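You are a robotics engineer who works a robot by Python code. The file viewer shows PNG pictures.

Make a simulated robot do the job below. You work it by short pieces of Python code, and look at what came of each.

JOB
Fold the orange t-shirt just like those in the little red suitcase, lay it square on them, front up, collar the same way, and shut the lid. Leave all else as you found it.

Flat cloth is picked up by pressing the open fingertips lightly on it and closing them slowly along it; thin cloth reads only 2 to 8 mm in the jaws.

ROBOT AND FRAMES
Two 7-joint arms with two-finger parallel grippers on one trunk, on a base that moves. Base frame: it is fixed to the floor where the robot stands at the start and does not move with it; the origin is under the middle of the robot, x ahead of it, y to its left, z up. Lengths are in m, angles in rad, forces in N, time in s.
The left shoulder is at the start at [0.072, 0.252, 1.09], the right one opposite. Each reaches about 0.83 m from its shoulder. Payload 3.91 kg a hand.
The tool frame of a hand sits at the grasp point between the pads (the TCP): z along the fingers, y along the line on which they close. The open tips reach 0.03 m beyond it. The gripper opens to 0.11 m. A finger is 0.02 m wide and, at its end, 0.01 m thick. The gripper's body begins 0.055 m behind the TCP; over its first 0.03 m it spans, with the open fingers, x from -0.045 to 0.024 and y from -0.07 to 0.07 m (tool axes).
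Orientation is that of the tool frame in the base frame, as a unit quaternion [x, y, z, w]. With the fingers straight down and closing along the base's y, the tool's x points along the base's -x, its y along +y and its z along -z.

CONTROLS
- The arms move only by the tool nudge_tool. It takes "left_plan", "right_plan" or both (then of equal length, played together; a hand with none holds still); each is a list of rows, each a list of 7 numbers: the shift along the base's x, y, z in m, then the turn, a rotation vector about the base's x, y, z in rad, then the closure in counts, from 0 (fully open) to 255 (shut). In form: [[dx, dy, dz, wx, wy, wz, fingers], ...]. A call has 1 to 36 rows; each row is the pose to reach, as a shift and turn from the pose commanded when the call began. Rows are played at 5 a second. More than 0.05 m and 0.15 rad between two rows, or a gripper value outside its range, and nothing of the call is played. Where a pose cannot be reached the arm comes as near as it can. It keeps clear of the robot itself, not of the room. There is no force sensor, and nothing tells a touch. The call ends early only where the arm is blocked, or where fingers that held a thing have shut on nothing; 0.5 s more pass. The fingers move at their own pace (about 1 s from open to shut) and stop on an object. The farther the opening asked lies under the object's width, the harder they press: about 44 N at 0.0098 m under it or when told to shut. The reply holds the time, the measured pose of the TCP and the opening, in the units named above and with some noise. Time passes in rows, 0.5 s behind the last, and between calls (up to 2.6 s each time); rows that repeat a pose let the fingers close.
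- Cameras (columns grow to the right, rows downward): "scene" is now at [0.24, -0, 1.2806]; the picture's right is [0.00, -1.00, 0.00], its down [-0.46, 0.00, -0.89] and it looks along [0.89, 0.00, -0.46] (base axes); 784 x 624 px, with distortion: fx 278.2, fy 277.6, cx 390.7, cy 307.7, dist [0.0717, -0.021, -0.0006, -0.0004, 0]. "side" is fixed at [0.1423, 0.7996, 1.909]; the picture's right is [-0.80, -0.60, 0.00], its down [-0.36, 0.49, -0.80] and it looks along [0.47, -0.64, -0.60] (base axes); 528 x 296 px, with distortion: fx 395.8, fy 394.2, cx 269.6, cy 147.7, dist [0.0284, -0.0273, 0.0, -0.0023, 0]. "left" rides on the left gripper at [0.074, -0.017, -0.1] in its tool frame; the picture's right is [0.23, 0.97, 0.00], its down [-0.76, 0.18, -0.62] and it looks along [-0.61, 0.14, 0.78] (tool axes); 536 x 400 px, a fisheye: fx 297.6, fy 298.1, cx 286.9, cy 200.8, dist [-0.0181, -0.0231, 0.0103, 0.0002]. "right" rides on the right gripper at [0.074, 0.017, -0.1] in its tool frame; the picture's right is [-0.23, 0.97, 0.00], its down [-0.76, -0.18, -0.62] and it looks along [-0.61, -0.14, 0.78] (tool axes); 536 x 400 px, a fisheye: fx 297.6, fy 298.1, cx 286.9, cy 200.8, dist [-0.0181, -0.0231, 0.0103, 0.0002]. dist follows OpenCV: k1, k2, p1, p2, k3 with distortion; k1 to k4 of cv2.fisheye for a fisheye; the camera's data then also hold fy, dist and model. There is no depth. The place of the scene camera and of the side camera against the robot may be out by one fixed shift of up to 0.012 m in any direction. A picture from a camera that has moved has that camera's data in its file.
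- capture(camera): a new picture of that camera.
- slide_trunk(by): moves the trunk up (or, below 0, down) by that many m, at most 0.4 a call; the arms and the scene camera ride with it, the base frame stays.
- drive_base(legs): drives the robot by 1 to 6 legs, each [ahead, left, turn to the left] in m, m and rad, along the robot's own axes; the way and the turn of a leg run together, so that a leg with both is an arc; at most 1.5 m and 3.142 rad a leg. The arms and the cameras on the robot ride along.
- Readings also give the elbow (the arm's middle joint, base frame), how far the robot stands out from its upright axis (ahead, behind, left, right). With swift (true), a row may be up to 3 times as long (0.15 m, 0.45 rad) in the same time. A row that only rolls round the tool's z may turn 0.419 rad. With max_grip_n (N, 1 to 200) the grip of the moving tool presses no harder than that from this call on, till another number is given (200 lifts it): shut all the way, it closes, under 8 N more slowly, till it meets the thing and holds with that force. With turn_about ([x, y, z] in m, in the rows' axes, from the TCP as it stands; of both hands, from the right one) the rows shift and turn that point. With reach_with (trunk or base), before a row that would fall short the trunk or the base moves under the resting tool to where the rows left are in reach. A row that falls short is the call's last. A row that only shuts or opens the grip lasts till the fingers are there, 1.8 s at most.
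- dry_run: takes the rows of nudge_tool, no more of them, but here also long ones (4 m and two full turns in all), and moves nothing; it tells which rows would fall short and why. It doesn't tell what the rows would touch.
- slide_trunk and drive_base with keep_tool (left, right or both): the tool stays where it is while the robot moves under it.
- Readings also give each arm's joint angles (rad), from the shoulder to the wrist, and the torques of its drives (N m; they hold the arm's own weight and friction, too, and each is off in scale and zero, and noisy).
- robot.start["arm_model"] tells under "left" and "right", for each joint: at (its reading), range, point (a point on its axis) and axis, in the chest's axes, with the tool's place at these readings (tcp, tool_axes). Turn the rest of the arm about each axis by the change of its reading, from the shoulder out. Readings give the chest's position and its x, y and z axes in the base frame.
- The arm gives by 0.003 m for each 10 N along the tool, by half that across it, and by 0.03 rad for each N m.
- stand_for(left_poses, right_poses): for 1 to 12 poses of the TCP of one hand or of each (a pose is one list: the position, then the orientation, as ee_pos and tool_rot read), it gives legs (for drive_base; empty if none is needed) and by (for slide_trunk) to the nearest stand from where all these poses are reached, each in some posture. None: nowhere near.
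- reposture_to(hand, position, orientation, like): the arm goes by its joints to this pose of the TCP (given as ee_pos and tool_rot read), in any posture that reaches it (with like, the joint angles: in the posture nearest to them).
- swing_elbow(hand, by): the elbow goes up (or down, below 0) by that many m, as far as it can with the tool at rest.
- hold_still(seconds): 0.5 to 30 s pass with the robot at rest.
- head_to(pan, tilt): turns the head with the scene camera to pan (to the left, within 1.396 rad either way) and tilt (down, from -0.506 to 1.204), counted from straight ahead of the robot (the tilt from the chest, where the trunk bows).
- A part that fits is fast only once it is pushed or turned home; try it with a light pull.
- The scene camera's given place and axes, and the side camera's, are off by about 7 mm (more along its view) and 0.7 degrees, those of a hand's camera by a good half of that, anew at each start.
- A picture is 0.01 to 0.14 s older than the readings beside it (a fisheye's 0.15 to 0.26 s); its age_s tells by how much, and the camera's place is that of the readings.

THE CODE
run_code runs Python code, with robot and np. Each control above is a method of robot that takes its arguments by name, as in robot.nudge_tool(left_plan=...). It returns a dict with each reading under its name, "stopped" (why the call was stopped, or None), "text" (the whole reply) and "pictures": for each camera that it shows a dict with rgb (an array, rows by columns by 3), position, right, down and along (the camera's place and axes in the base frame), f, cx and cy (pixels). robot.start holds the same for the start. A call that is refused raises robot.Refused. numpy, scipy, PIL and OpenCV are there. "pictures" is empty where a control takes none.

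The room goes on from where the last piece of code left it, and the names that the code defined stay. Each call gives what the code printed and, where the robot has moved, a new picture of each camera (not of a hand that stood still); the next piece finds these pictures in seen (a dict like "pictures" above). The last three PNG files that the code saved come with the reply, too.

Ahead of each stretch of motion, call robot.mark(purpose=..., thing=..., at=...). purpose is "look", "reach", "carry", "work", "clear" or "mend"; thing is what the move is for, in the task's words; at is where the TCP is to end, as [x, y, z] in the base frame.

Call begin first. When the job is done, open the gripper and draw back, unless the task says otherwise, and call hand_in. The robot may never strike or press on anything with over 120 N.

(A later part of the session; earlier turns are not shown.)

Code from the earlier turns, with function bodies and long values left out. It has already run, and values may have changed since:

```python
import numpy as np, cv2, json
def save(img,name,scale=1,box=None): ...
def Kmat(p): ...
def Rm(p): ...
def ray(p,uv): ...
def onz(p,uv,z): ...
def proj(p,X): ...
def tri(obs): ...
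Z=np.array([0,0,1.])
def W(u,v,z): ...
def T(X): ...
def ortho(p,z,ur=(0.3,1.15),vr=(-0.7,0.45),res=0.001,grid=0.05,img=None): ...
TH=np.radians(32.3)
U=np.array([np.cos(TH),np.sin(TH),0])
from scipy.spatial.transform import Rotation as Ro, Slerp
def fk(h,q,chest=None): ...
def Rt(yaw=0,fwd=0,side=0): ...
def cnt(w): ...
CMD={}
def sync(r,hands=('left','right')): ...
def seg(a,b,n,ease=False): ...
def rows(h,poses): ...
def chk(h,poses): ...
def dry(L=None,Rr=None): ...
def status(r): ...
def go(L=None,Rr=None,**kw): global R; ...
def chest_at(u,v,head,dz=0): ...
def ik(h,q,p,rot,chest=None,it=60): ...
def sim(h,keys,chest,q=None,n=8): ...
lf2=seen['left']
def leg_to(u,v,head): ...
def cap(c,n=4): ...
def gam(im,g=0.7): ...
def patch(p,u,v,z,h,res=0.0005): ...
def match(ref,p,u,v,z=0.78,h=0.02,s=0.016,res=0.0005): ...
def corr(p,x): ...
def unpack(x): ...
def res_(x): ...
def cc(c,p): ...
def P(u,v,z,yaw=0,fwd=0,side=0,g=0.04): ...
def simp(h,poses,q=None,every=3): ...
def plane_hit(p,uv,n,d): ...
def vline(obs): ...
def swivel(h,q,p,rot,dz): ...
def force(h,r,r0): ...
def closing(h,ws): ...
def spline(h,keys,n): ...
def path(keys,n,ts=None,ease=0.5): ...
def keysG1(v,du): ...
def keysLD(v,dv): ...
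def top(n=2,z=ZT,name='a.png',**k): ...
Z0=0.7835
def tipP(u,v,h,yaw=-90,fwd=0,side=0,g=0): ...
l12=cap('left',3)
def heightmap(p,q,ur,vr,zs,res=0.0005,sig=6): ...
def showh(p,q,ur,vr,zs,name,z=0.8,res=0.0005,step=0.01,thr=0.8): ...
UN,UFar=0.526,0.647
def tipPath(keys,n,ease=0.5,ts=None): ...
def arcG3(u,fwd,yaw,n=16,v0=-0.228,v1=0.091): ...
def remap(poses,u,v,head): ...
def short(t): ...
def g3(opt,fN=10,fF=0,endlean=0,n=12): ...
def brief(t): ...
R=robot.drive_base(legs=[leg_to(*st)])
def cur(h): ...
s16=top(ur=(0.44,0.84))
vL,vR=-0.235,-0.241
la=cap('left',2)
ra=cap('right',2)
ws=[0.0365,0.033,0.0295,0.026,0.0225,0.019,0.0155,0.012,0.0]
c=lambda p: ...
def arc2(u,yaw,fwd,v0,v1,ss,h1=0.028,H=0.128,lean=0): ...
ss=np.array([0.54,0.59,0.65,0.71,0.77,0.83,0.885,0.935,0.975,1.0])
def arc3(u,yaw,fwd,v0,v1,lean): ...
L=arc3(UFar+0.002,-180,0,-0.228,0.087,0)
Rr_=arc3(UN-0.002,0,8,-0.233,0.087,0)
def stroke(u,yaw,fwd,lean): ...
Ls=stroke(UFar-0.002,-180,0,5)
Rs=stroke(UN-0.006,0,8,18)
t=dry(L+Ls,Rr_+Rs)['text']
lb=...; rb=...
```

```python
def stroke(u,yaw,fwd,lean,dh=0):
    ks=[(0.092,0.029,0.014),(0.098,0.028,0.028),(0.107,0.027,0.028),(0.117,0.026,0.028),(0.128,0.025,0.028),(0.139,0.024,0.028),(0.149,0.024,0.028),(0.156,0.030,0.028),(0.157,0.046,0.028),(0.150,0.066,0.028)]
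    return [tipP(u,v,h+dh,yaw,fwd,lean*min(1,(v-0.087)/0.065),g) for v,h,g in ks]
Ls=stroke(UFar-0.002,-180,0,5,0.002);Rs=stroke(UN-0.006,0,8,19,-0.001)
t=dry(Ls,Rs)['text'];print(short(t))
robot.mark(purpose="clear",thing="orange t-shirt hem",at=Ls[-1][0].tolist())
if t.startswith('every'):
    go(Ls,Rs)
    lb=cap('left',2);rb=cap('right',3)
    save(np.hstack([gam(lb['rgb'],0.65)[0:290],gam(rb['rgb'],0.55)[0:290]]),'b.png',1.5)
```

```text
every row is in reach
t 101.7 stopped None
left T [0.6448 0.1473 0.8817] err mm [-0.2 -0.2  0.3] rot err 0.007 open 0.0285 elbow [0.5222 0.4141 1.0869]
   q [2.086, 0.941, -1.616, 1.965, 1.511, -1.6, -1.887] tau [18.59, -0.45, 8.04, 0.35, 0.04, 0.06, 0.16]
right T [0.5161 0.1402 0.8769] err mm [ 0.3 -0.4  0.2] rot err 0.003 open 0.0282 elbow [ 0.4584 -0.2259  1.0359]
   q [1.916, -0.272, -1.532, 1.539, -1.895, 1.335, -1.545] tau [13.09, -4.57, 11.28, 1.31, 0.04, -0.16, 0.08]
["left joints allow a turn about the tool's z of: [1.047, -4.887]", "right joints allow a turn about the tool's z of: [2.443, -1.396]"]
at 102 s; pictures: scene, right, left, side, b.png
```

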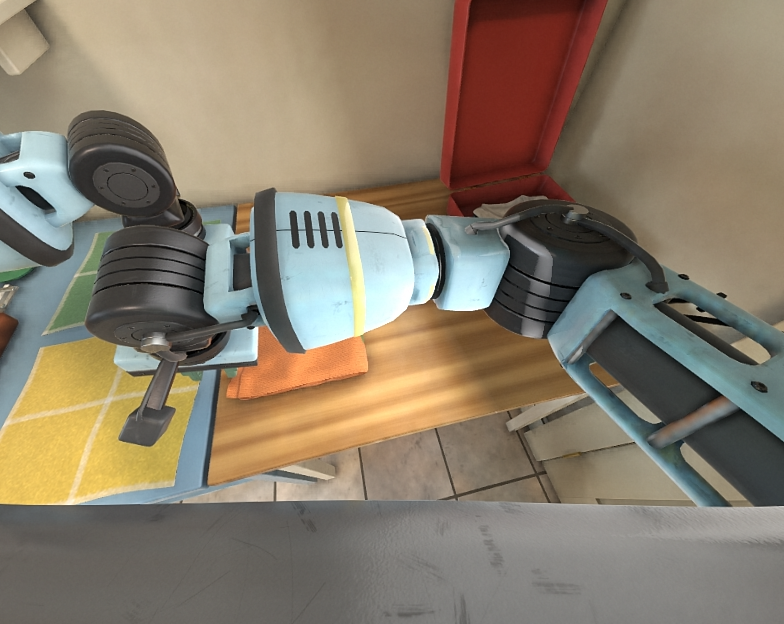

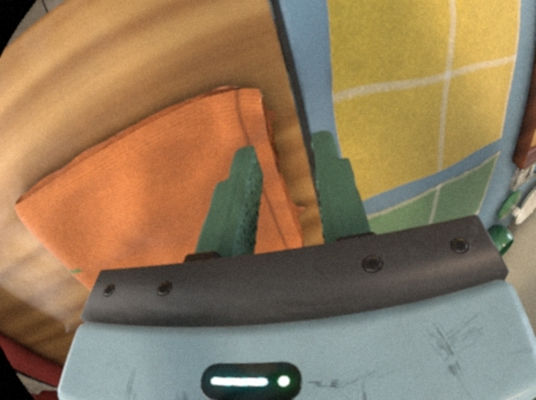

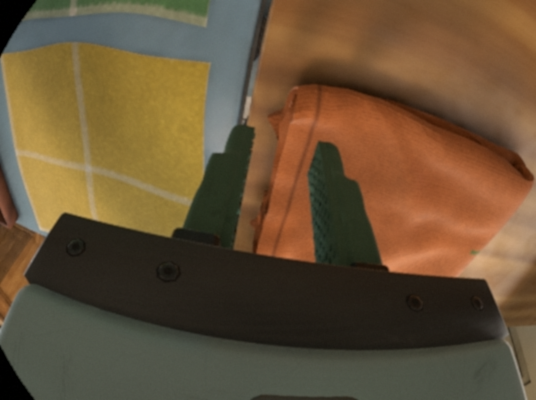

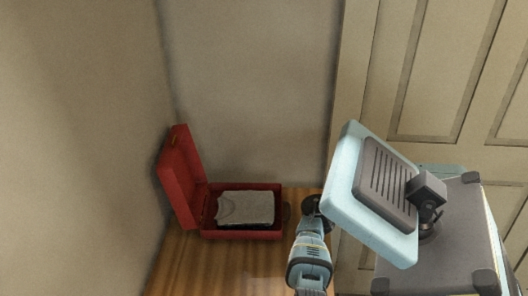

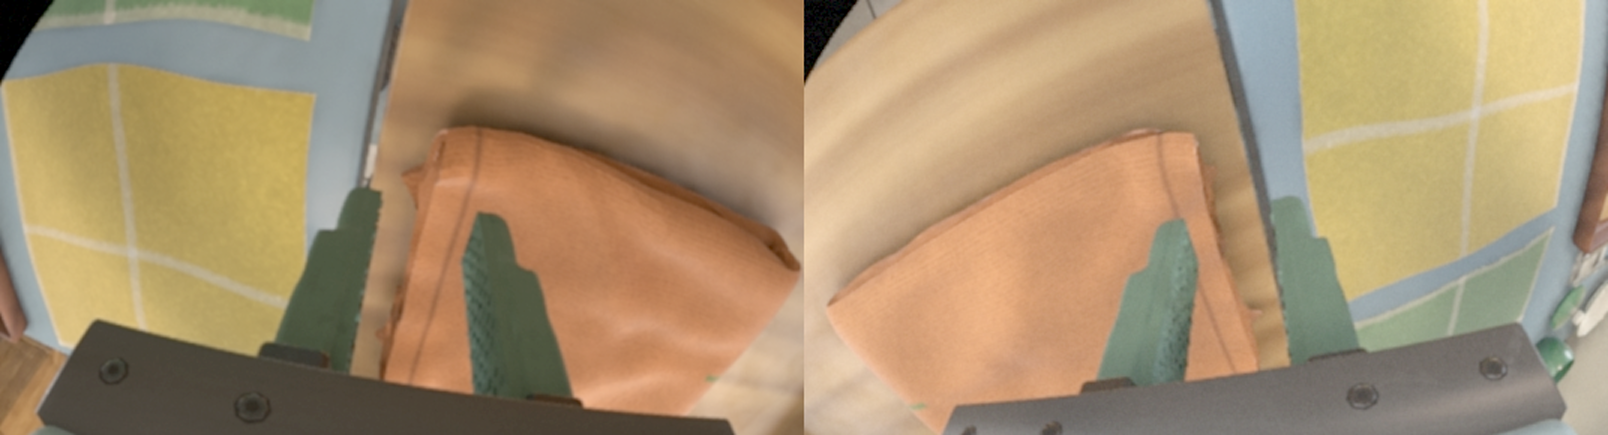

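```python
kw=dict(ur=(0.47,0.71),vr=(-0.09,0.19),res=0.0004,grid=0.02)
save(np.hstack([gam(ortho(cc('left',lb),0.803,**kw),0.65),gam(ortho(cc('right',rb),0.803,**kw),0.6)]),'a.png')
save(np.hstack([gam(lf2['rgb'])[0:220,0:200],gam(l12['rgb'])[0:220,0:200]]),'b.png',4)
save(gam(ortho(cc('scene',s16),0.0,ur=(-0.1,0.7),vr=(-0.8,0.4),res=0.0012,grid=0.05)),'c.png')
```

```text
at 102 s; pictures: a.png, b.png, c.png
```

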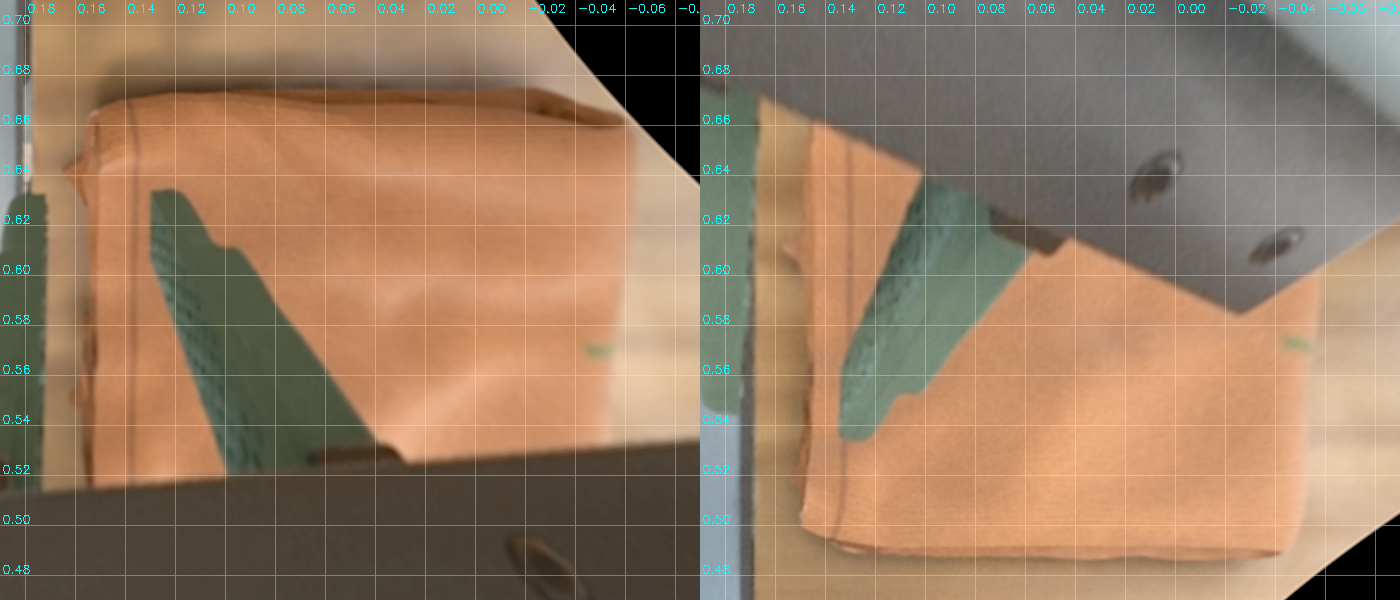

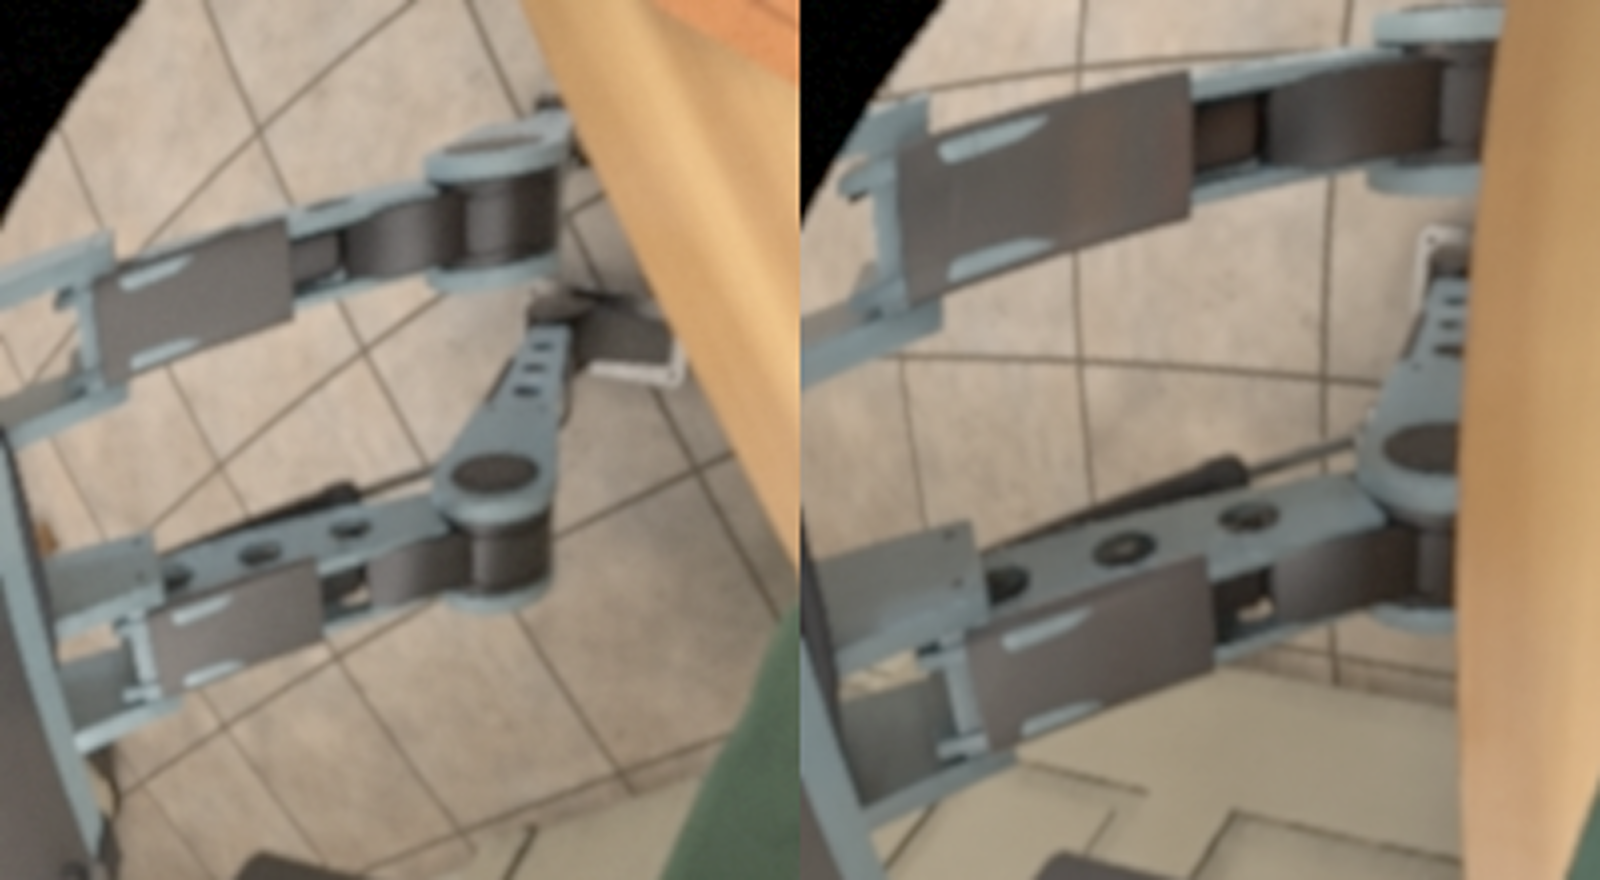

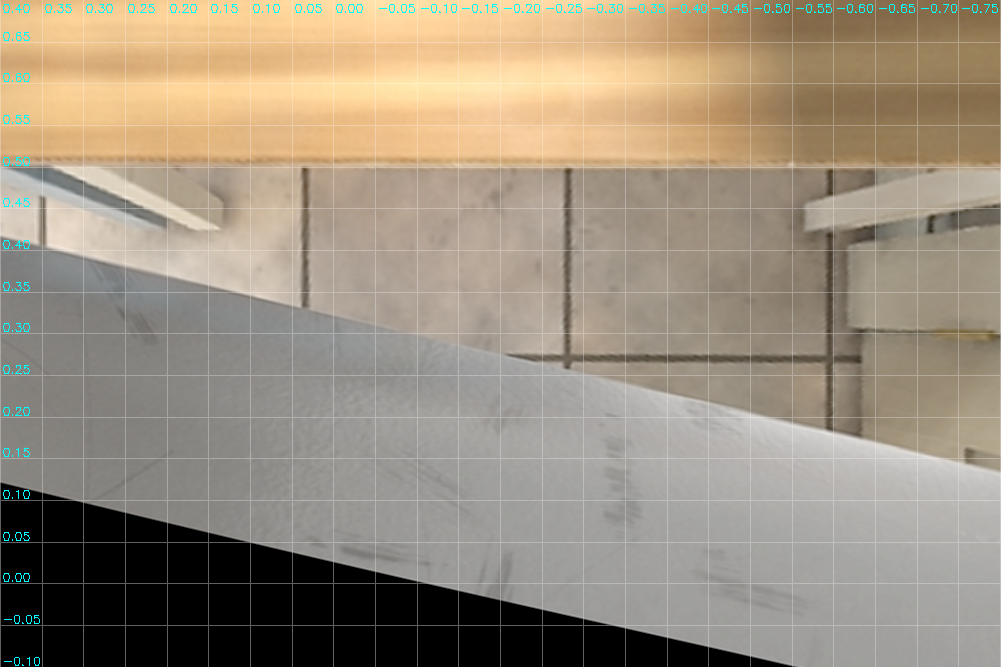

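```python
def torobot(p,x,y,h):
    Q=Ro.from_rotvec(-Z*h);q=dict(p);q['position']=Q.apply(p['position']-[x,y,0])
    for k in('right','down','along'):q[k]=Q.apply(p[k])
    return q
A_=torobot(cc('left',lf2),-0.0016,0.0015,-0.002);B_=torobot(cc('left',l12),0.1566,0.035,0.566)
print('R knee disc',tri([(A_,(495/4,473/4)),(B_,((1440-800)/4,450/4))]))
print('L thigh plate corner',tri([(A_,(287/4,218/4)),(B_,((1190-800)/4,72/4))]))
print('L thigh top corner',tri([(A_,(108/4,232/4)),(B_,((925-800)/4,97/4))]))
print('R toe',onz(A_,(683/4,382/4),0.02))
def pair(u,v,h,th,p,rl,rr,d,g,gl=None):
    Q=Ro.from_rotvec(Z*np.radians(th));c=W(u,v,Z0+h);a=Q.apply(U);out=[]
    for s,roll in((1,rl),(-1,rr)):
        r=Q*Rt(-180,roll,p);out.append((c+s*a*d/2-0.03*r.apply([0,0,1]),r,g))
    return out
def pairPath(keys,n,ease=0.5,ts=None):
    from scipy.interpolate import PchipInterpolator
    K,t=spline(None,keys,n)
    if ts is not None:t=np.array(ts)
    f=PchipInterpolator(t,K);s=np.arange(1,n+1)/n;s=(1-ease)*s+ease*s*s*(3-2*s)
    ps=[pair(*k) for k in f(s)];return [p[0] for p in ps],[p[1] for p in ps]
DD=0.13
lay=[(0.825,-0.449,0.262,93.5,-50,-28,-3,DD,0),(0.74,-0.454,0.215,93.5,-48,-28,-3,DD,0),(0.665,-0.458,0.14,93.5,-45,-28,-3,DD,0),(0.621,-0.461,0.048,93.5,-42,-28,-3,DD,0)]
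def evalst(st,keys,n=6):
    ch=chest_at(*st)
    Lx,Rx=pairPath(keys,n,0);p0=pair(*keys[0]);Lx=[p0[0]]+Lx;Rx=[p0[1]]+Rx
    o=[]
    for h,ps in(('left',Lx),('right',Rx)):
        sh=fk(h,R[h+'_joint angles'],ch)[2][1];s=''
        for p,r,g in (ps[0],ps[n//2],ps[-1]):
            w=p-0.19*r.apply([0,0,1]);D_=np.linalg.norm(w-sh);off=np.sqrt(max(0.322**2-D_**2/4,0));dv=T(w-sh);pv=abs(dv[0])/np.hypot(dv[0],dv[1])
            s+=' d%.3f'%D_+(' el%.3f'%(T((w+sh)/2)[1]-off*pv) if h=='right' else '')
        o.append(h+s)
    mid=pair(0.66,-0.2,0.27,60,-30,-25,0,DD,0)
    pre=[(CMD['right'][0]+W(0.03,-0.2,0.03),Rt(-90),0)]
    t=dry([CMD['left']]+remap([mid[0]]+Lx,*st),pre+remap([mid[1]]+Rx,*st))['text']
    print(st,o,brief(t))
for st in((0.19,0.02,-28),(0.17,0.02,-28),(0.17,0.04,-32),(0.19,0.0,-25),(0.17,0.02,-33),(0.2,0.02,-24)): evalst(st,lay)
```

```text
R knee disc (array([ 0.0965, -0.0895,  0.4031]), [array([0. , 0.3]), array([-0. , -0.3])])
L thigh plate corner (array([0.0247, 0.1355, 0.5489]), [array([-0.2, -0.1]), array([0.3, 0.1])])
L thigh top corner (array([-0.0997,  0.1429,  0.5898]), [array([-0.2,  0. ]), array([ 0.2, -0. ])])
R toe [ 0.11030231 -0.15439934  0.02      ]
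(0.19, 0.02, -28) ['left d0.584 d0.534 d0.533', 'right d0.601 el-0.477 d0.495 el-0.547 d0.456 el-0.554'] OK
(0.17, 0.02, -28) ['left d0.595 d0.541 d0.538', 'right d0.618 el-0.455 d0.511 el-0.541 d0.472 el-0.552'] OK
(0.17, 0.04, -32) ['left d0.594 d0.543 d0.541', 'right d0.645 el-0.362 d0.540 el-0.510 d0.500 el-0.525'] OK
(0.19, 0.0, -25) ['left d0.580 d0.528 d0.525', 'right d0.579 el-0.512 d0.471 el-0.572 d0.432 el-0.577'] OK
(0.17, 0.02, -33) ['left d0.572 d0.520 d0.518', 'right d0.640 el-0.403 d0.533 el-0.527 d0.492 el-0.542'] OK
(0.2, 0.02, -24) ['left d0.597 d0.547 d0.546', 'right d0.575 el-0.503 d0.470 el-0.556 d0.434 el-0.558'] OK
at 102 s; pictures: scene, side
```

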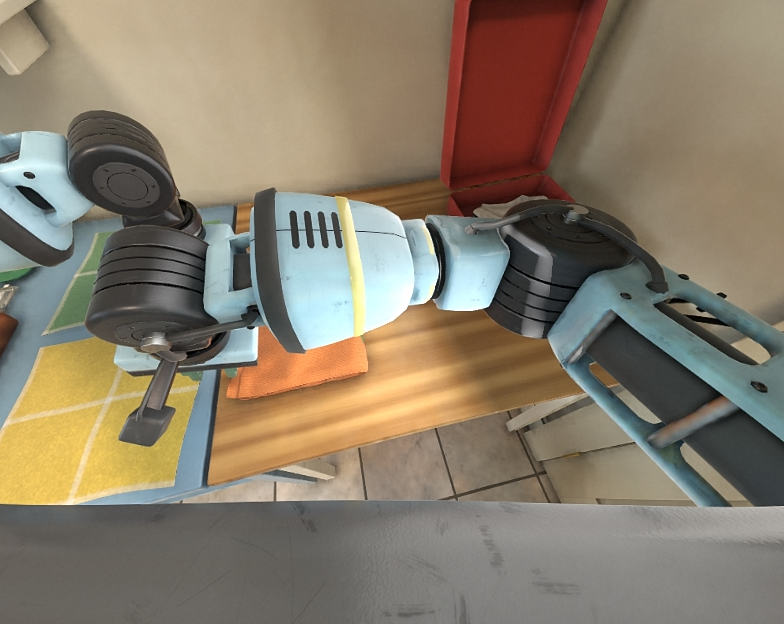

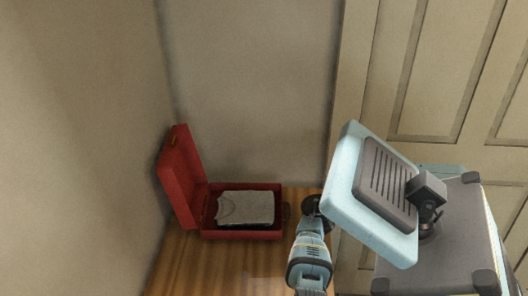

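```python
st=(0.185,0.035,-29)
def unmap(pose,u,v,head):
    x,y,h=R['robot x, y, heading'];dR=Ro.from_rotvec(Z*(TH+np.radians(head)-h))
    return (W(u,v,0)+dR.apply(pose[0]-np.array([x,y,0])),dR*pose[1],pose[2])
def key(pose):
    p,r,g=pose;tip=T(p+0.03*r.apply([0,0,1]));z=T(r.apply([0,0,1]))
    fwd=np.degrees(np.arcsin(z[0]));side=np.degrees(np.arctan2(z[1],-z[2]))
    yaw=-np.degrees((Rt(0,fwd,side).inv()*r).as_rotvec()[2])
    if yaw>90:yaw-=360
    return [float(x) for x in(tip[0],tip[1],tip[2]-Z0,yaw,fwd,side,g)]
def approach(kl,kr,n=23):
    Lx=tipPath([kl,(0.745,0.0,0.075,-188,-12,15,0.032),(0.715,-0.06,0.065,-180,-15,25,0.032),(0.645,-0.066,0.05,-180,-15,25,0.032)],n,ts=[0,0.4,0.8,1],ease=0.1)
    Rx=tipPath([kr,(0.545,-0.02,0.07,-100,10,21,0.032),(0.515,-0.063,0.053,-180,10,25,0.032),(0.515,-0.064,0.05,-180,10,25,0.032)],n,ts=[0,0.46,0.9,1],ease=0.0)
    return Lx,Rx
kl,kr=key(unmap(CMD['left'],*st)),key(unmap(CMD['right'],*st));print(np.round(kl,3),np.round(kr,3))
Lx,Rx=approach(kl,kr)
print(chk('left',remap(Lx,*st)),chk('right',remap(Rx,*st)))
lift=[(0.58,-0.054,0.007,0,25,-15,10,DD,0),(0.58,-0.02,0.08,0,15,-15,10,DD,0),(0.585,0.02,0.17,0,0,-15,10,DD,0),(0.61,0.02,0.25,10,-15,-17,8,DD,0),(0.68,-0.12,0.28,45,-35,-22,3,DD,0),(0.77,-0.33,0.29,82,-50,-27,-2,DD,0),lay[0]]
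ps=[pair(*k) for k in lift+lay[1:]]
print(short(dry(remap(Lx+[p[0] for p in ps],*st),remap(Rx+[p[1] for p in ps],*st))['text']))
```

```text
[ 7.37000e-01  4.50000e-02  6.80000e-02 -1.95383e+02  1.28900e+00
  4.67000e+00  2.80000e-02] [  0.617   0.078   0.065 -14.994  12.556  15.722   0.028]
[0.018 0.039] [0.015 0.185]
right hand would fall short: row 27, 28 (row 27: the arm would meet the robot's body; short by 0.074 m and 0.332 rad; another posture of the arm reaches the last pose; )
at 102 s; pictures: scene, side
```

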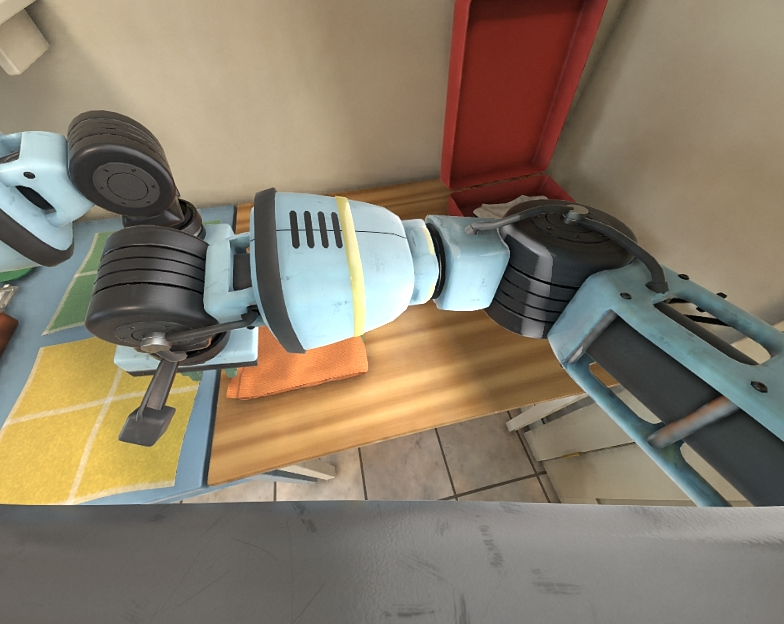

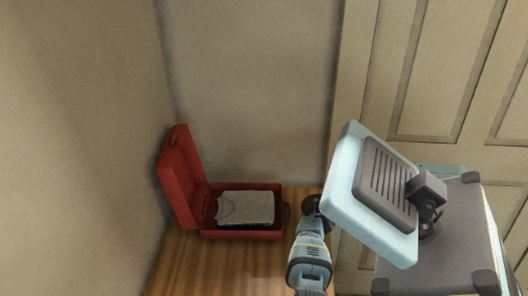

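```python
lift=[(0.58,-0.054,0.007,0,25,-15,10,DD,0),(0.582,-0.045,0.07,0,22,-15,10,DD,0),(0.60,-0.05,0.15,3,15,-16,9,DD,0),(0.64,-0.08,0.225,14,0,-18,7,DD,0),(0.70,-0.17,0.275,45,-25,-22,3,DD,0),(0.775,-0.34,0.295,82,-48,-27,-2,DD,0),lay[0]]
ps=[pair(*k) for k in lift+lay[1:]]
print(short(dry(remap(Lx+[p[0] for p in ps],*st),remap(Rx+[p[1] for p in ps],*st))['text']))
for d in(0.12,0.11,0.10,0.08):
    p=pair(0.58,-0.064,0.05,0,25,-15,10,d,0)
    print(d,short(dry(remap(Lx+[p[0]],*st),remap(Rx+[p[1]],*st))['text']))
```

```text
every row is in reach
0.12 every row is in reach
0.11 every row is in reach
0.1 every row is in reach
0.08 every row is in reach
at 102 s; pictures: scene, side
```

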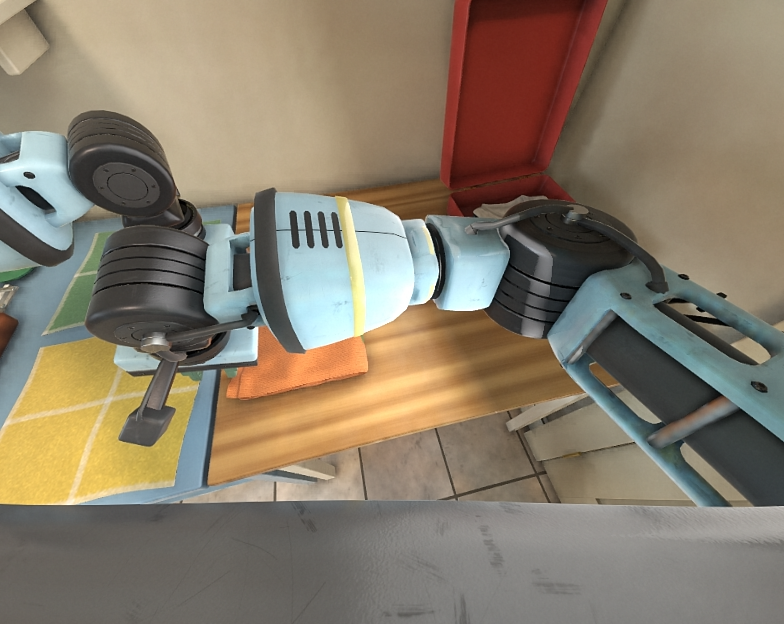

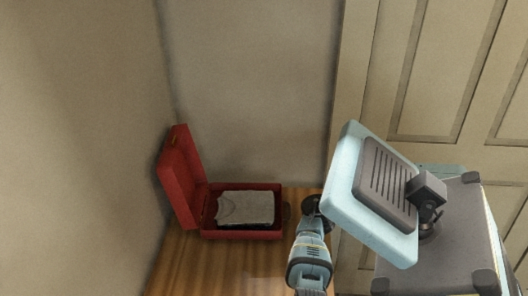

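```python
from scipy.spatial import cKDTree
def boxpts(lo,hi,s=0.008):
    g=[np.linspace(a,b,max(2,int((b-a)/s)+1)) for a,b in zip(lo,hi)];return np.array(np.meshgrid(*g)).reshape(3,-1).T
def cyl(r,z0,z1):
    a=np.linspace(0,2*np.pi,28);return np.array([[r*np.cos(t),r*np.sin(t),z] for t in a for z in np.linspace(z0,z1,5)])
sph=Ro.random(300,random_state=1).apply([0,0,1])
def handpts(sg):
    return np.vstack([boxpts((-.01,-.03,-.055),(.01,.03,.03)),boxpts((-.024,-.072,-.115),(.024,.072,-.055)),boxpts((-.047,-.03,-.115),(-.024,.03,-.06)),cyl(.04,-.15,-.115),sph*0.06+[0,0,-.19],
      boxpts((.064,sg*.019-.02,-.135),(.107,sg*.019+.02,-.09)),boxpts((.03,sg*.012-.008,-.155),(.08,sg*.012+.008,-.12))])
HP={'left':handpts(-1),'right':handpts(1)}
def gap(a,b): 
    return cKDTree(a[0]+a[1].apply(HP['left'])).query(b[0]+b[1].apply(HP['right']))[0].min()
def gaps(L,R_): return np.round([gap(a,b) for a,b in zip(L,R_)],3)
def approach(kl,kr,n=26):
    Lx=tipPath([kl,(0.745,0.0,0.075,-188,-12,15,0.032),(0.715,-0.055,0.065,-180,-15,25,0.032),(0.645,-0.070,0.045,-180,-15,25,0.032)],n,ts=[0,0.4,0.78,1],ease=0.1)
    Rx=tipPath([kr,(0.545,-0.02,0.07,-96,10,21,0.032),(0.515,-0.066,0.05,-177,10,25,0.032),(0.515,-0.068,0.045,-180,10,25,0.032)],n,ts=[0,0.46,0.93,1],ease=0.0)
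    return Lx,Rx
Lx,Rx=approach(kl,kr);print(chk('right',remap(Rx,*st)),gaps(Lx,Rx))
print(gaps([p[0] for p in ps],[p[1] for p in ps]))
```

```text
[0.013 0.142] [0.051 0.057 0.065 0.072 0.075 0.078 0.082 0.088 0.095 0.103 0.11  0.113
 0.115 0.116 0.119 0.115 0.105 0.098 0.092 0.088 0.084 0.077 0.068 0.057
 0.045 0.032]
[0.032 0.032 0.032 0.031 0.027 0.023 0.022 0.022 0.022 0.022]
at 102 s; pictures: none, as the robot has not moved
```

```python
robot.mark(purpose="reach",thing="folded orange t-shirt",at=Lx[-1][0].tolist())
R=robot.drive_base(legs=[leg_to(*st)]);sync(R);status(R)
print(T([*R['robot x, y, heading'][:2],0]),np.degrees(R['robot x, y, heading'][2]-TH),R['stands out'])
Lx,Rx=approach(key(CMD['left']),key(CMD['right']))
t=dry(Lx,Rx)['text'];c=chk('right',Rx);print(short(t),c,gaps(Lx,Rx).min())
if t.startswith('every') and c[1]<0.149 and R['stopped'] is None:
    go(Lx,Rx)
    s20=top(ur=(0.44,0.84),z=0.797);l20=cap('left',3);r20=cap('right',3)
    kw=dict(ur=(0.47,0.71),vr=(-0.12,0.14),res=0.0004,grid=0.02)
    save(np.hstack([gam(ortho(cc('left',l20),0.797,**kw),0.65),gam(ortho(cc('right',r20),0.797,**kw),0.6)]),'b.png')
```

```text
t 105.3 stopped stopped in leg 1: the robot was blocked (the scanner: something stands in the base's way); the commanded pose is now the measured one
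left T [0.7017 0.0886 0.881 ] err mm [0. 0. 0.] rot err 0.000 open 0.0285 elbow [0.6229 0.3715 1.087 ]
   q [2.086, 0.941, -1.616, 1.963, 1.513, -1.599, -1.887] tau [19.03, 0.48, 8.4, 0.8, 0.05, -0.02, 0.1]
right T [0.5739 0.1024 0.8761] err mm [0. 0. 0.] rot err 0.000 open 0.0282 elbow [ 0.4584 -0.2496  1.0349]
   q [1.915, -0.272, -1.532, 1.538, -1.895, 1.333, -1.546] tau [13.46, -4.2, 11.62, 1.52, 0.11, -0.12, 0.17]
["stopped in leg 1: the robot was blocked (the scanner: something stands in the base's way); the commanded pose is now the measured one"]
[0.1599 0.0222 0.    ] -22.559717482775998 [0.57, 0.3, 0.57, 0.32]
every row is in reach [0.015 0.142] 0.032
at 105 s; pictures: scene, right, left, side
```

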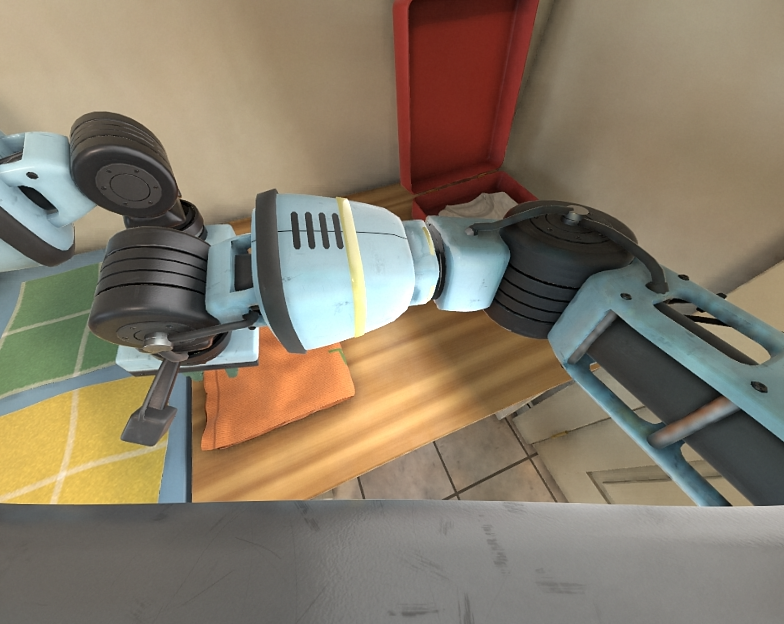

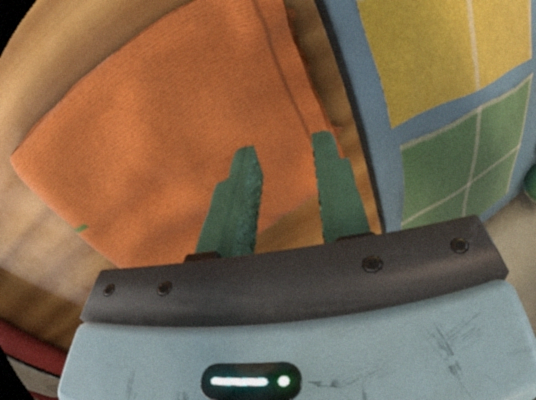

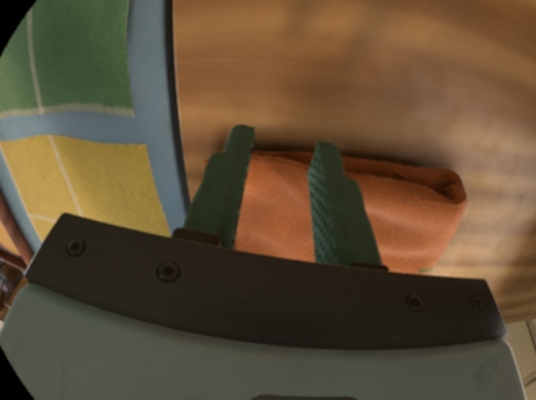

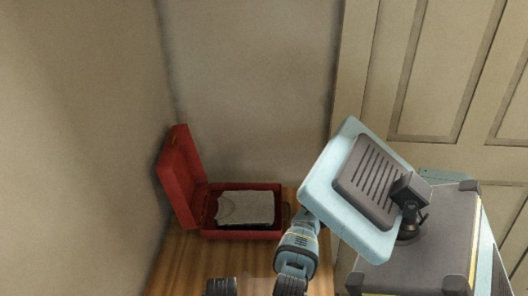

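```python
st=(0.1599,0.0222,-22.56)
def ev2(keys,st):
    ch=chest_at(*st)
    for k in keys:
        s=''
        for h,(p,r,g) in zip(('left','right'),pair(*k)):
            sh=fk(h,R[h+'_joint angles'],ch)[2][1];w=p-0.19*r.apply([0,0,1]);D_=np.linalg.norm(w-sh);off=np.sqrt(max(0.322**2-D_**2/4,0));dv=T(w-sh);pv=abs(dv[0])/np.hypot(dv[0],dv[1])
            s+=' %s d%.3f'%(h,D_)+(' el%.3f'%(T((w+sh)/2)[1]-off*pv) if h=='right' else '')
        print(k[:7],s)
for p0,rl,rr in((-50,-28,-3),(-58,-32,-7),(-62,-34,-9)):
    lay=[(0.822,-0.449,0.262,93.5,p0,rl,rr,DD,0),(0.74,-0.454,0.215,93.5,p0+5,rl,rr,DD,0),(0.665,-0.458,0.14,93.5,-45,rl,rr,DD,0),(0.621,-0.461,0.048,93.5,-38,rl,rr,DD,0)]
    lift[-1]=lay[0];lift[-2]=(0.775,-0.34,0.295,82,p0+5,rl+2,rr+2,DD,0)
    ps=[pair(*k) for k in lift+lay[1:]];ev2(lay,st)
    print(short(dry(Lx+[p[0] for p in ps],Rx+[p[1] for p in ps])['text']))
```

```text
(0.822, -0.449, 0.262, 93.5, -50, -28, -3)  left d0.624 right d0.602 el-0.477
(0.74, -0.454, 0.215, 93.5, -45, -28, -3)  left d0.589 right d0.540 el-0.528
(0.665, -0.458, 0.14, 93.5, -45, -28, -3)  left d0.561 right d0.476 el-0.554
(0.621, -0.461, 0.048, 93.5, -38, -28, -3)  left d0.563 right d0.466 el-0.555
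left hand would fall short: row 33 (row 33: the arm would meet the robot's body; short by 0.01 m and 0.017 rad; no clear posture reaches the last pose from here; it does with the base -0.071 m ahead and -0.071 to the left and the trunk moved by -0.15; )
(0.822, -0.449, 0.262, 93.5, -58, -32, -7)  left d0.605 right d0.576 el-0.496
(0.74, -0.454, 0.215, 93.5, -53, -32, -7)  left d0.570 right d0.513 el-0.537
(0.665, -0.458, 0.14, 93.5, -45, -32, -7)  left d0.550 right d0.467 el-0.554
(0.621, -0.461, 0.048, 93.5, -38, -32, -7)  left d0.553 right d0.457 el-0.555
every row is in reach
(0.822, -0.449, 0.262, 93.5, -62, -34, -9)  left d0.597 right d0.565 el-0.503
(0.74, -0.454, 0.215, 93.5, -57, -34, -9)  left d0.563 right d0.502 el-0.540
(0.665, -0.458, 0.14, 93.5, -45, -34, -9)  left d0.545 right d0.463 el-0.553
(0.621, -0.461, 0.048, 93.5, -38, -34, -9)  left d0.548 right d0.453 el-0.554
every row is in reach
at 105 s; pictures: scene, side
```

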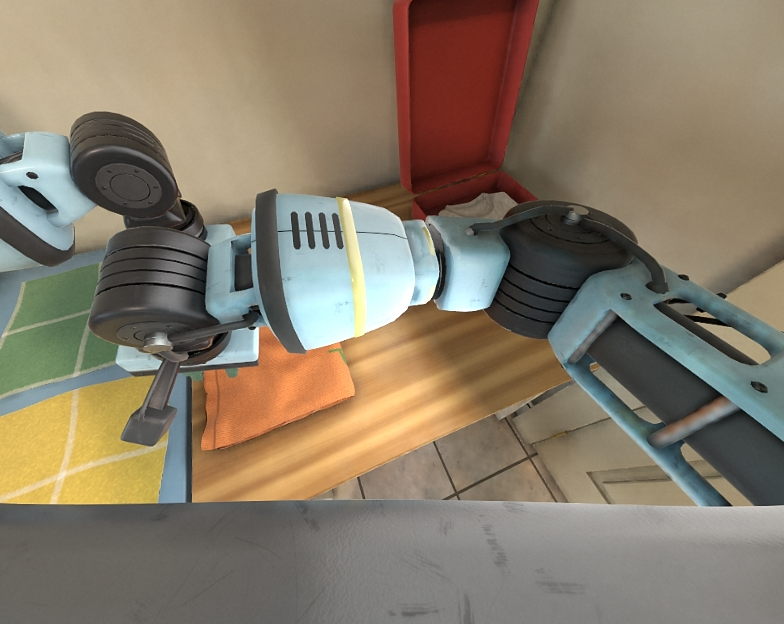

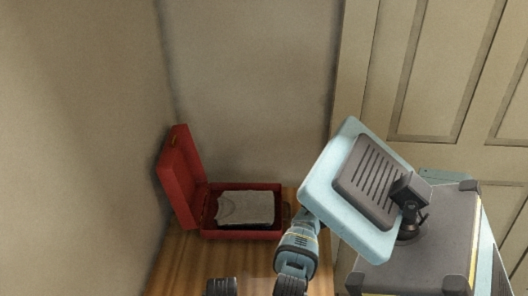

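```python
RL,RR_=-24,2
kl,kr=key(CMD['left']),key(CMD['right']);n=26
Lx=tipPath([kl,(0.715,0.02,0.075,-186,-14,15,0.032),(0.70,-0.055,0.065,-180,RL,25,0.032),(0.645,-0.072,0.045,-180,RL,25,0.032)],n,ts=[0,0.4,0.78,1],ease=0.1)
Rx=tipPath([kr,(0.53,-0.01,0.07,-92,7,21,0.032),(0.515,-0.067,0.05,-177,RR_,25,0.032),(0.515,-0.07,0.045,-180,RR_,25,0.032)],n,ts=[0,0.46,0.93,1],ease=0.0)
t=dry(Lx,Rx)['text'];c=chk('right',Rx);print(short(t),c,gaps(Lx,Rx).min())
robot.mark(purpose="reach",thing="folded orange t-shirt",at=Lx[-1][0].tolist())
if t.startswith('every') and c[1]<0.149 and gaps(Lx,Rx).min()>0.02:
    go(Lx,Rx)
    s20=top(ur=(0.44,0.84),z=0.797);l20=cap('left',3);r20=cap('right',3)
    kw=dict(ur=(0.47,0.71),vr=(-0.12,0.14),res=0.0004,grid=0.02)
    save(np.hstack([gam(ortho(cc('left',l20),0.797,**kw),0.65),gam(ortho(cc('right',r20),0.797,**kw),0.6)]),'b.png')
```

```text
every row is in reach [0.014 0.149] 0.028
at 105 s; pictures: scene, side
```

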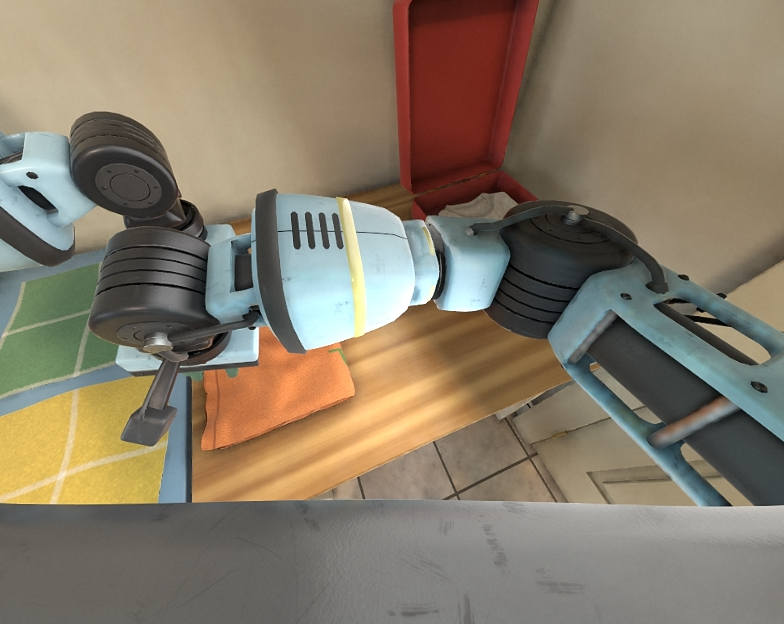

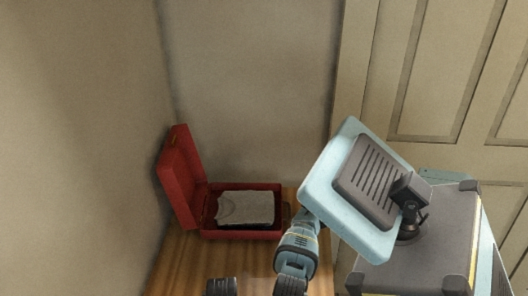

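```python
n=27
Lx=tipPath([kl,(0.715,0.02,0.075,-186,-14,15,0.032),(0.70,-0.055,0.065,-180,RL,25,0.032),(0.645,-0.072,0.045,-180,RL,25,0.032)],n,ts=[0,0.4,0.78,1],ease=0.1)
Rx=tipPath([kr,(0.53,-0.01,0.07,-92,7,21,0.032),(0.515,-0.067,0.05,-177,RR_,25,0.032),(0.515,-0.07,0.045,-180,RR_,25,0.032)],n,ts=[0,0.46,0.93,1],ease=0.0)
c=chk('right',Rx);print(c)
if c[1]<0.149:
    go(Lx,Rx)
    s20=top(ur=(0.44,0.84),z=0.797);l20=cap('left',3);r20=cap('right',3)
    kw=dict(ur=(0.47,0.71),vr=(-0.12,0.14),res=0.0004,grid=0.02)
    save(np.hstack([gam(ortho(cc('left',l20),0.797,**kw),0.65),gam(ortho(cc('right',r20),0.797,**kw),0.6)]),'b.png')
```

```text
[0.013 0.144]
t 111.1 stopped None
left T [ 0.6572 -0.0836  0.8531] err mm [ 0.  -0.  -0.2] rot err 0.002 open 0.0316 elbow [0.643  0.1282 1.083 ]
   q [2.096, 0.19, -1.838, 1.171, 2.005, -1.819, -1.688] tau [25.34, -0.39, 6.95, -0.25, 0.44, -0.36, 0.15]
right T [ 0.5133 -0.0829  0.8562] err mm [-0.6 -0.3  0.5] rot err 0.003 open 0.031 elbow [ 0.357  -0.4068  0.911 ]
   q [1.478, 0.281, -1.14, 2.028, -1.894, 1.592, 1.155] tau [13.99, -3.98, 9.48, 3.15, 0.36, -0.17, 0.07]
["left joints allow a turn about the tool's z of: [1.396, -4.887]", "right joints allow a turn about the tool's z of: [1.92, -4.189]"]
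at 111 s; pictures: scene, right, left, side, a.png, b.png
```

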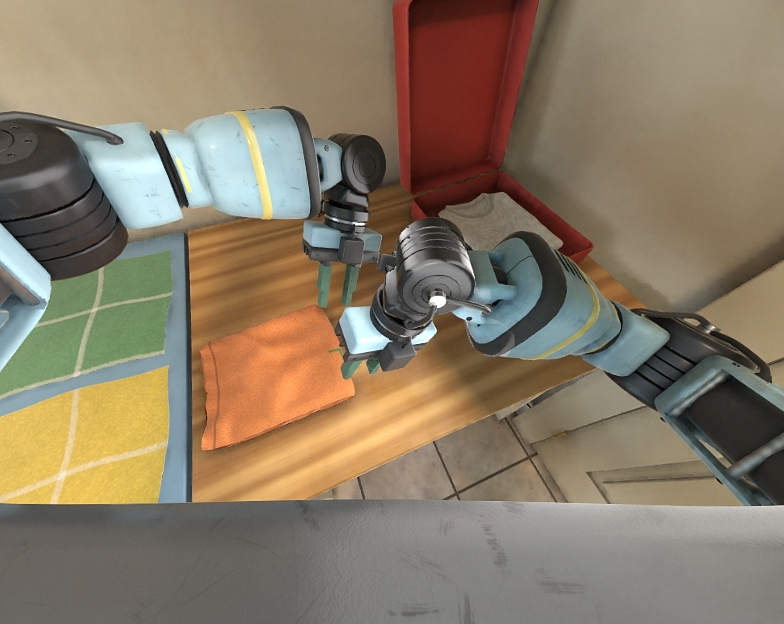

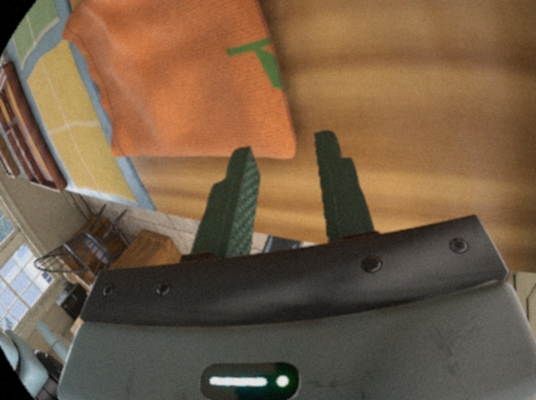

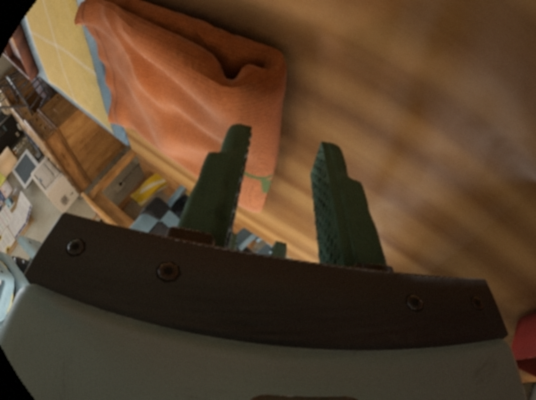

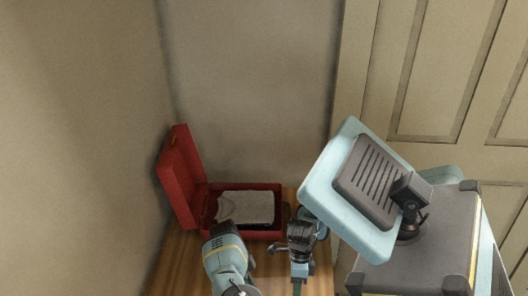

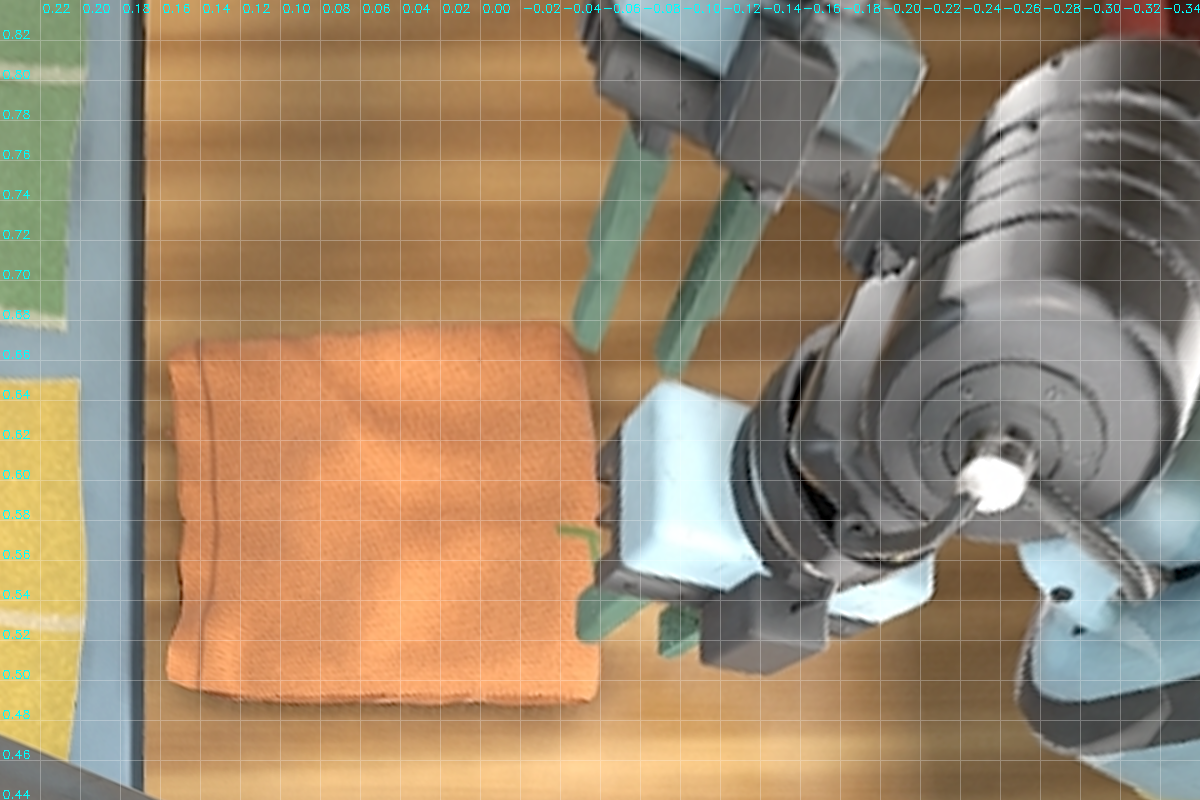

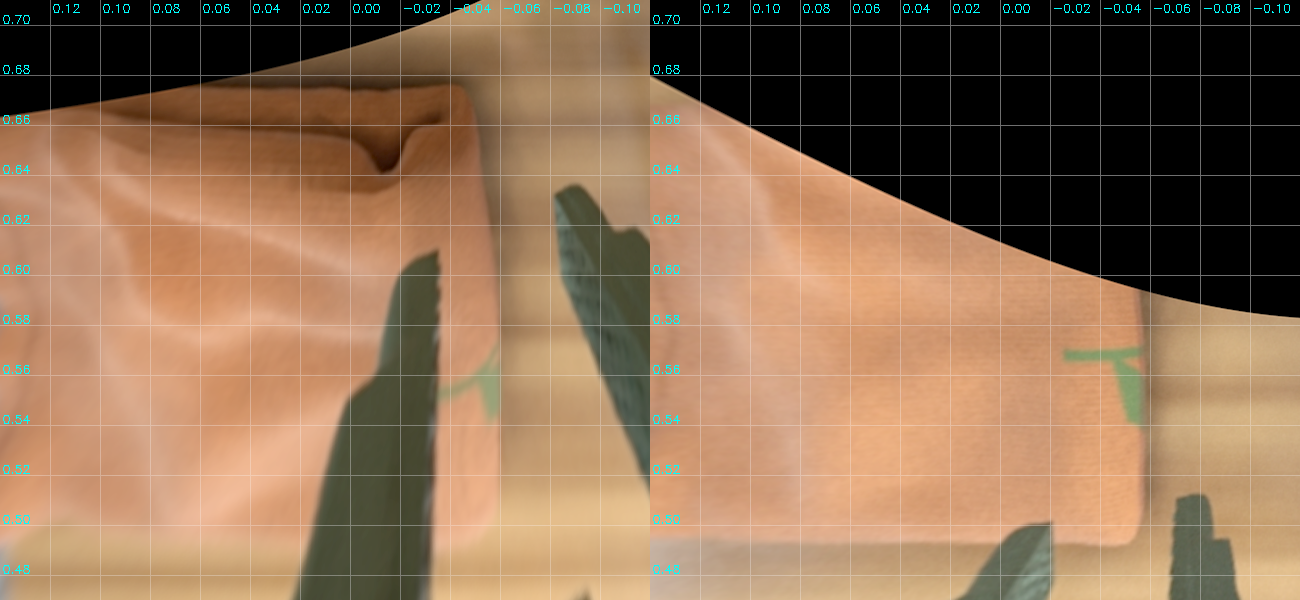

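```python
pp=np.radians(25)
def fg(u,ve,roll,w,g=None,dv=0,dh=0):
    return tipP(u,ve+w/2*np.cos(pp)+dv,0.0055+w/2*np.sin(pp)+dh,-180,roll,25,w if g is None else g)
def seqG4(u,ve,roll):
    a=[fg(u,ve,roll,0.032,dv=dv,dh=dh) for dv,dh in((-0.018,0.028),(-0.009,0.02),(-0.005,0.011),(-0.002,0.004),(0,0))]
    b=[fg(u,ve,roll,w) for w in(0.0285,0.025,0.0215,0.018,0.0145)]+[fg(u,ve,roll,0.008,g=0)]
    return a,b
aL,bL=seqG4(0.649,-0.051,RL);aR,bR=seqG4(0.517,-0.056,RR_)
q=simp('right',aR+bR,every=20)
print(brief(dry(aL+bL,aR+bR)['text']))
if fk('right',q)[2][3][2]>0.865:
    robot.mark(purpose="reach",thing="folded orange t-shirt",at=aL[-1][0].tolist())
    go(aL,aR);la=cap('left',2);ra=cap('right',2)
    go(bL,bR);lb=cap('left',2);rb=cap('right',2)
    c=lambda p:gam(p['rgb'],0.55)[0:240,110:400]
    save(np.vstack([np.hstack([c(la),c(ra)]),np.hstack([c(lb),c(rb)])]),'b.png',2.3)
    s21=top(ur=(0.44,0.74),z=0.797)
```

```text
right 10 [ 0.516 -0.065  0.818] q [ 1.43  0.25 -1.21  1.97 -1.98  1.53  1.13] err 0.0000 elbow [ 0.35 -0.39  0.9 ]
OK
t 112.4 stopped None
left T [ 0.6614 -0.0485  0.8216] err mm [ 0.2 -0.5  1. ] rot err 0.003 open 0.0313 elbow [0.6499 0.1596 1.0721]
   q [2.068, 0.281, -1.881, 1.262, 1.97, -1.754, -1.705] tau [24.28, 0.94, 6.46, -0.05, 0.1, -0.29, 0.15]
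right T [ 0.5153 -0.0542  0.8232] err mm [-0.7 -0.   0.3] rot err 0.004 open 0.031 elbow [ 0.3585 -0.3853  0.896 ]
   q [1.435, 0.222, -1.21, 1.967, -1.984, 1.538, 1.152] tau [13.01, -4.06, 9.54, 3.72, 0.35, -0.25, 0.14]
["left joints allow a turn about the tool's z of: [1.222, -4.887]", "right joints allow a turn about the tool's z of: [2.094, -4.189]"]
t 114.2 stopped None
left T [ 0.6614 -0.0587  0.8187] err mm [0.2 0.3 3.2] rot err 0.008 open 0.0071 elbow [0.647  0.1458 1.0669]
   q [2.053, 0.243, -1.876, 1.204, 1.97, -1.768, -1.719] tau [21.64, -0.85, 5.35, -0.79, -0.09, 0.8, 0.19]
right T [ 0.5157 -0.0646  0.8193] err mm [-0.2  0.5  1.4] rot err 0.007 open 0.0077 elbow [ 0.352  -0.3941  0.895 ]
   q [1.426, 0.251, -1.201, 1.969, -1.97, 1.527, 1.124] tau [11.95, -2.96, 7.96, 3.44, 0.41, 0.2, 0.12]
["left joints allow a turn about the tool's z of: [1.222, -4.887]", "right joints allow a turn about the tool's z of: [2.094, -4.189]"]
at 114 s; pictures: scene, right, left, side, b.png, a.png
```

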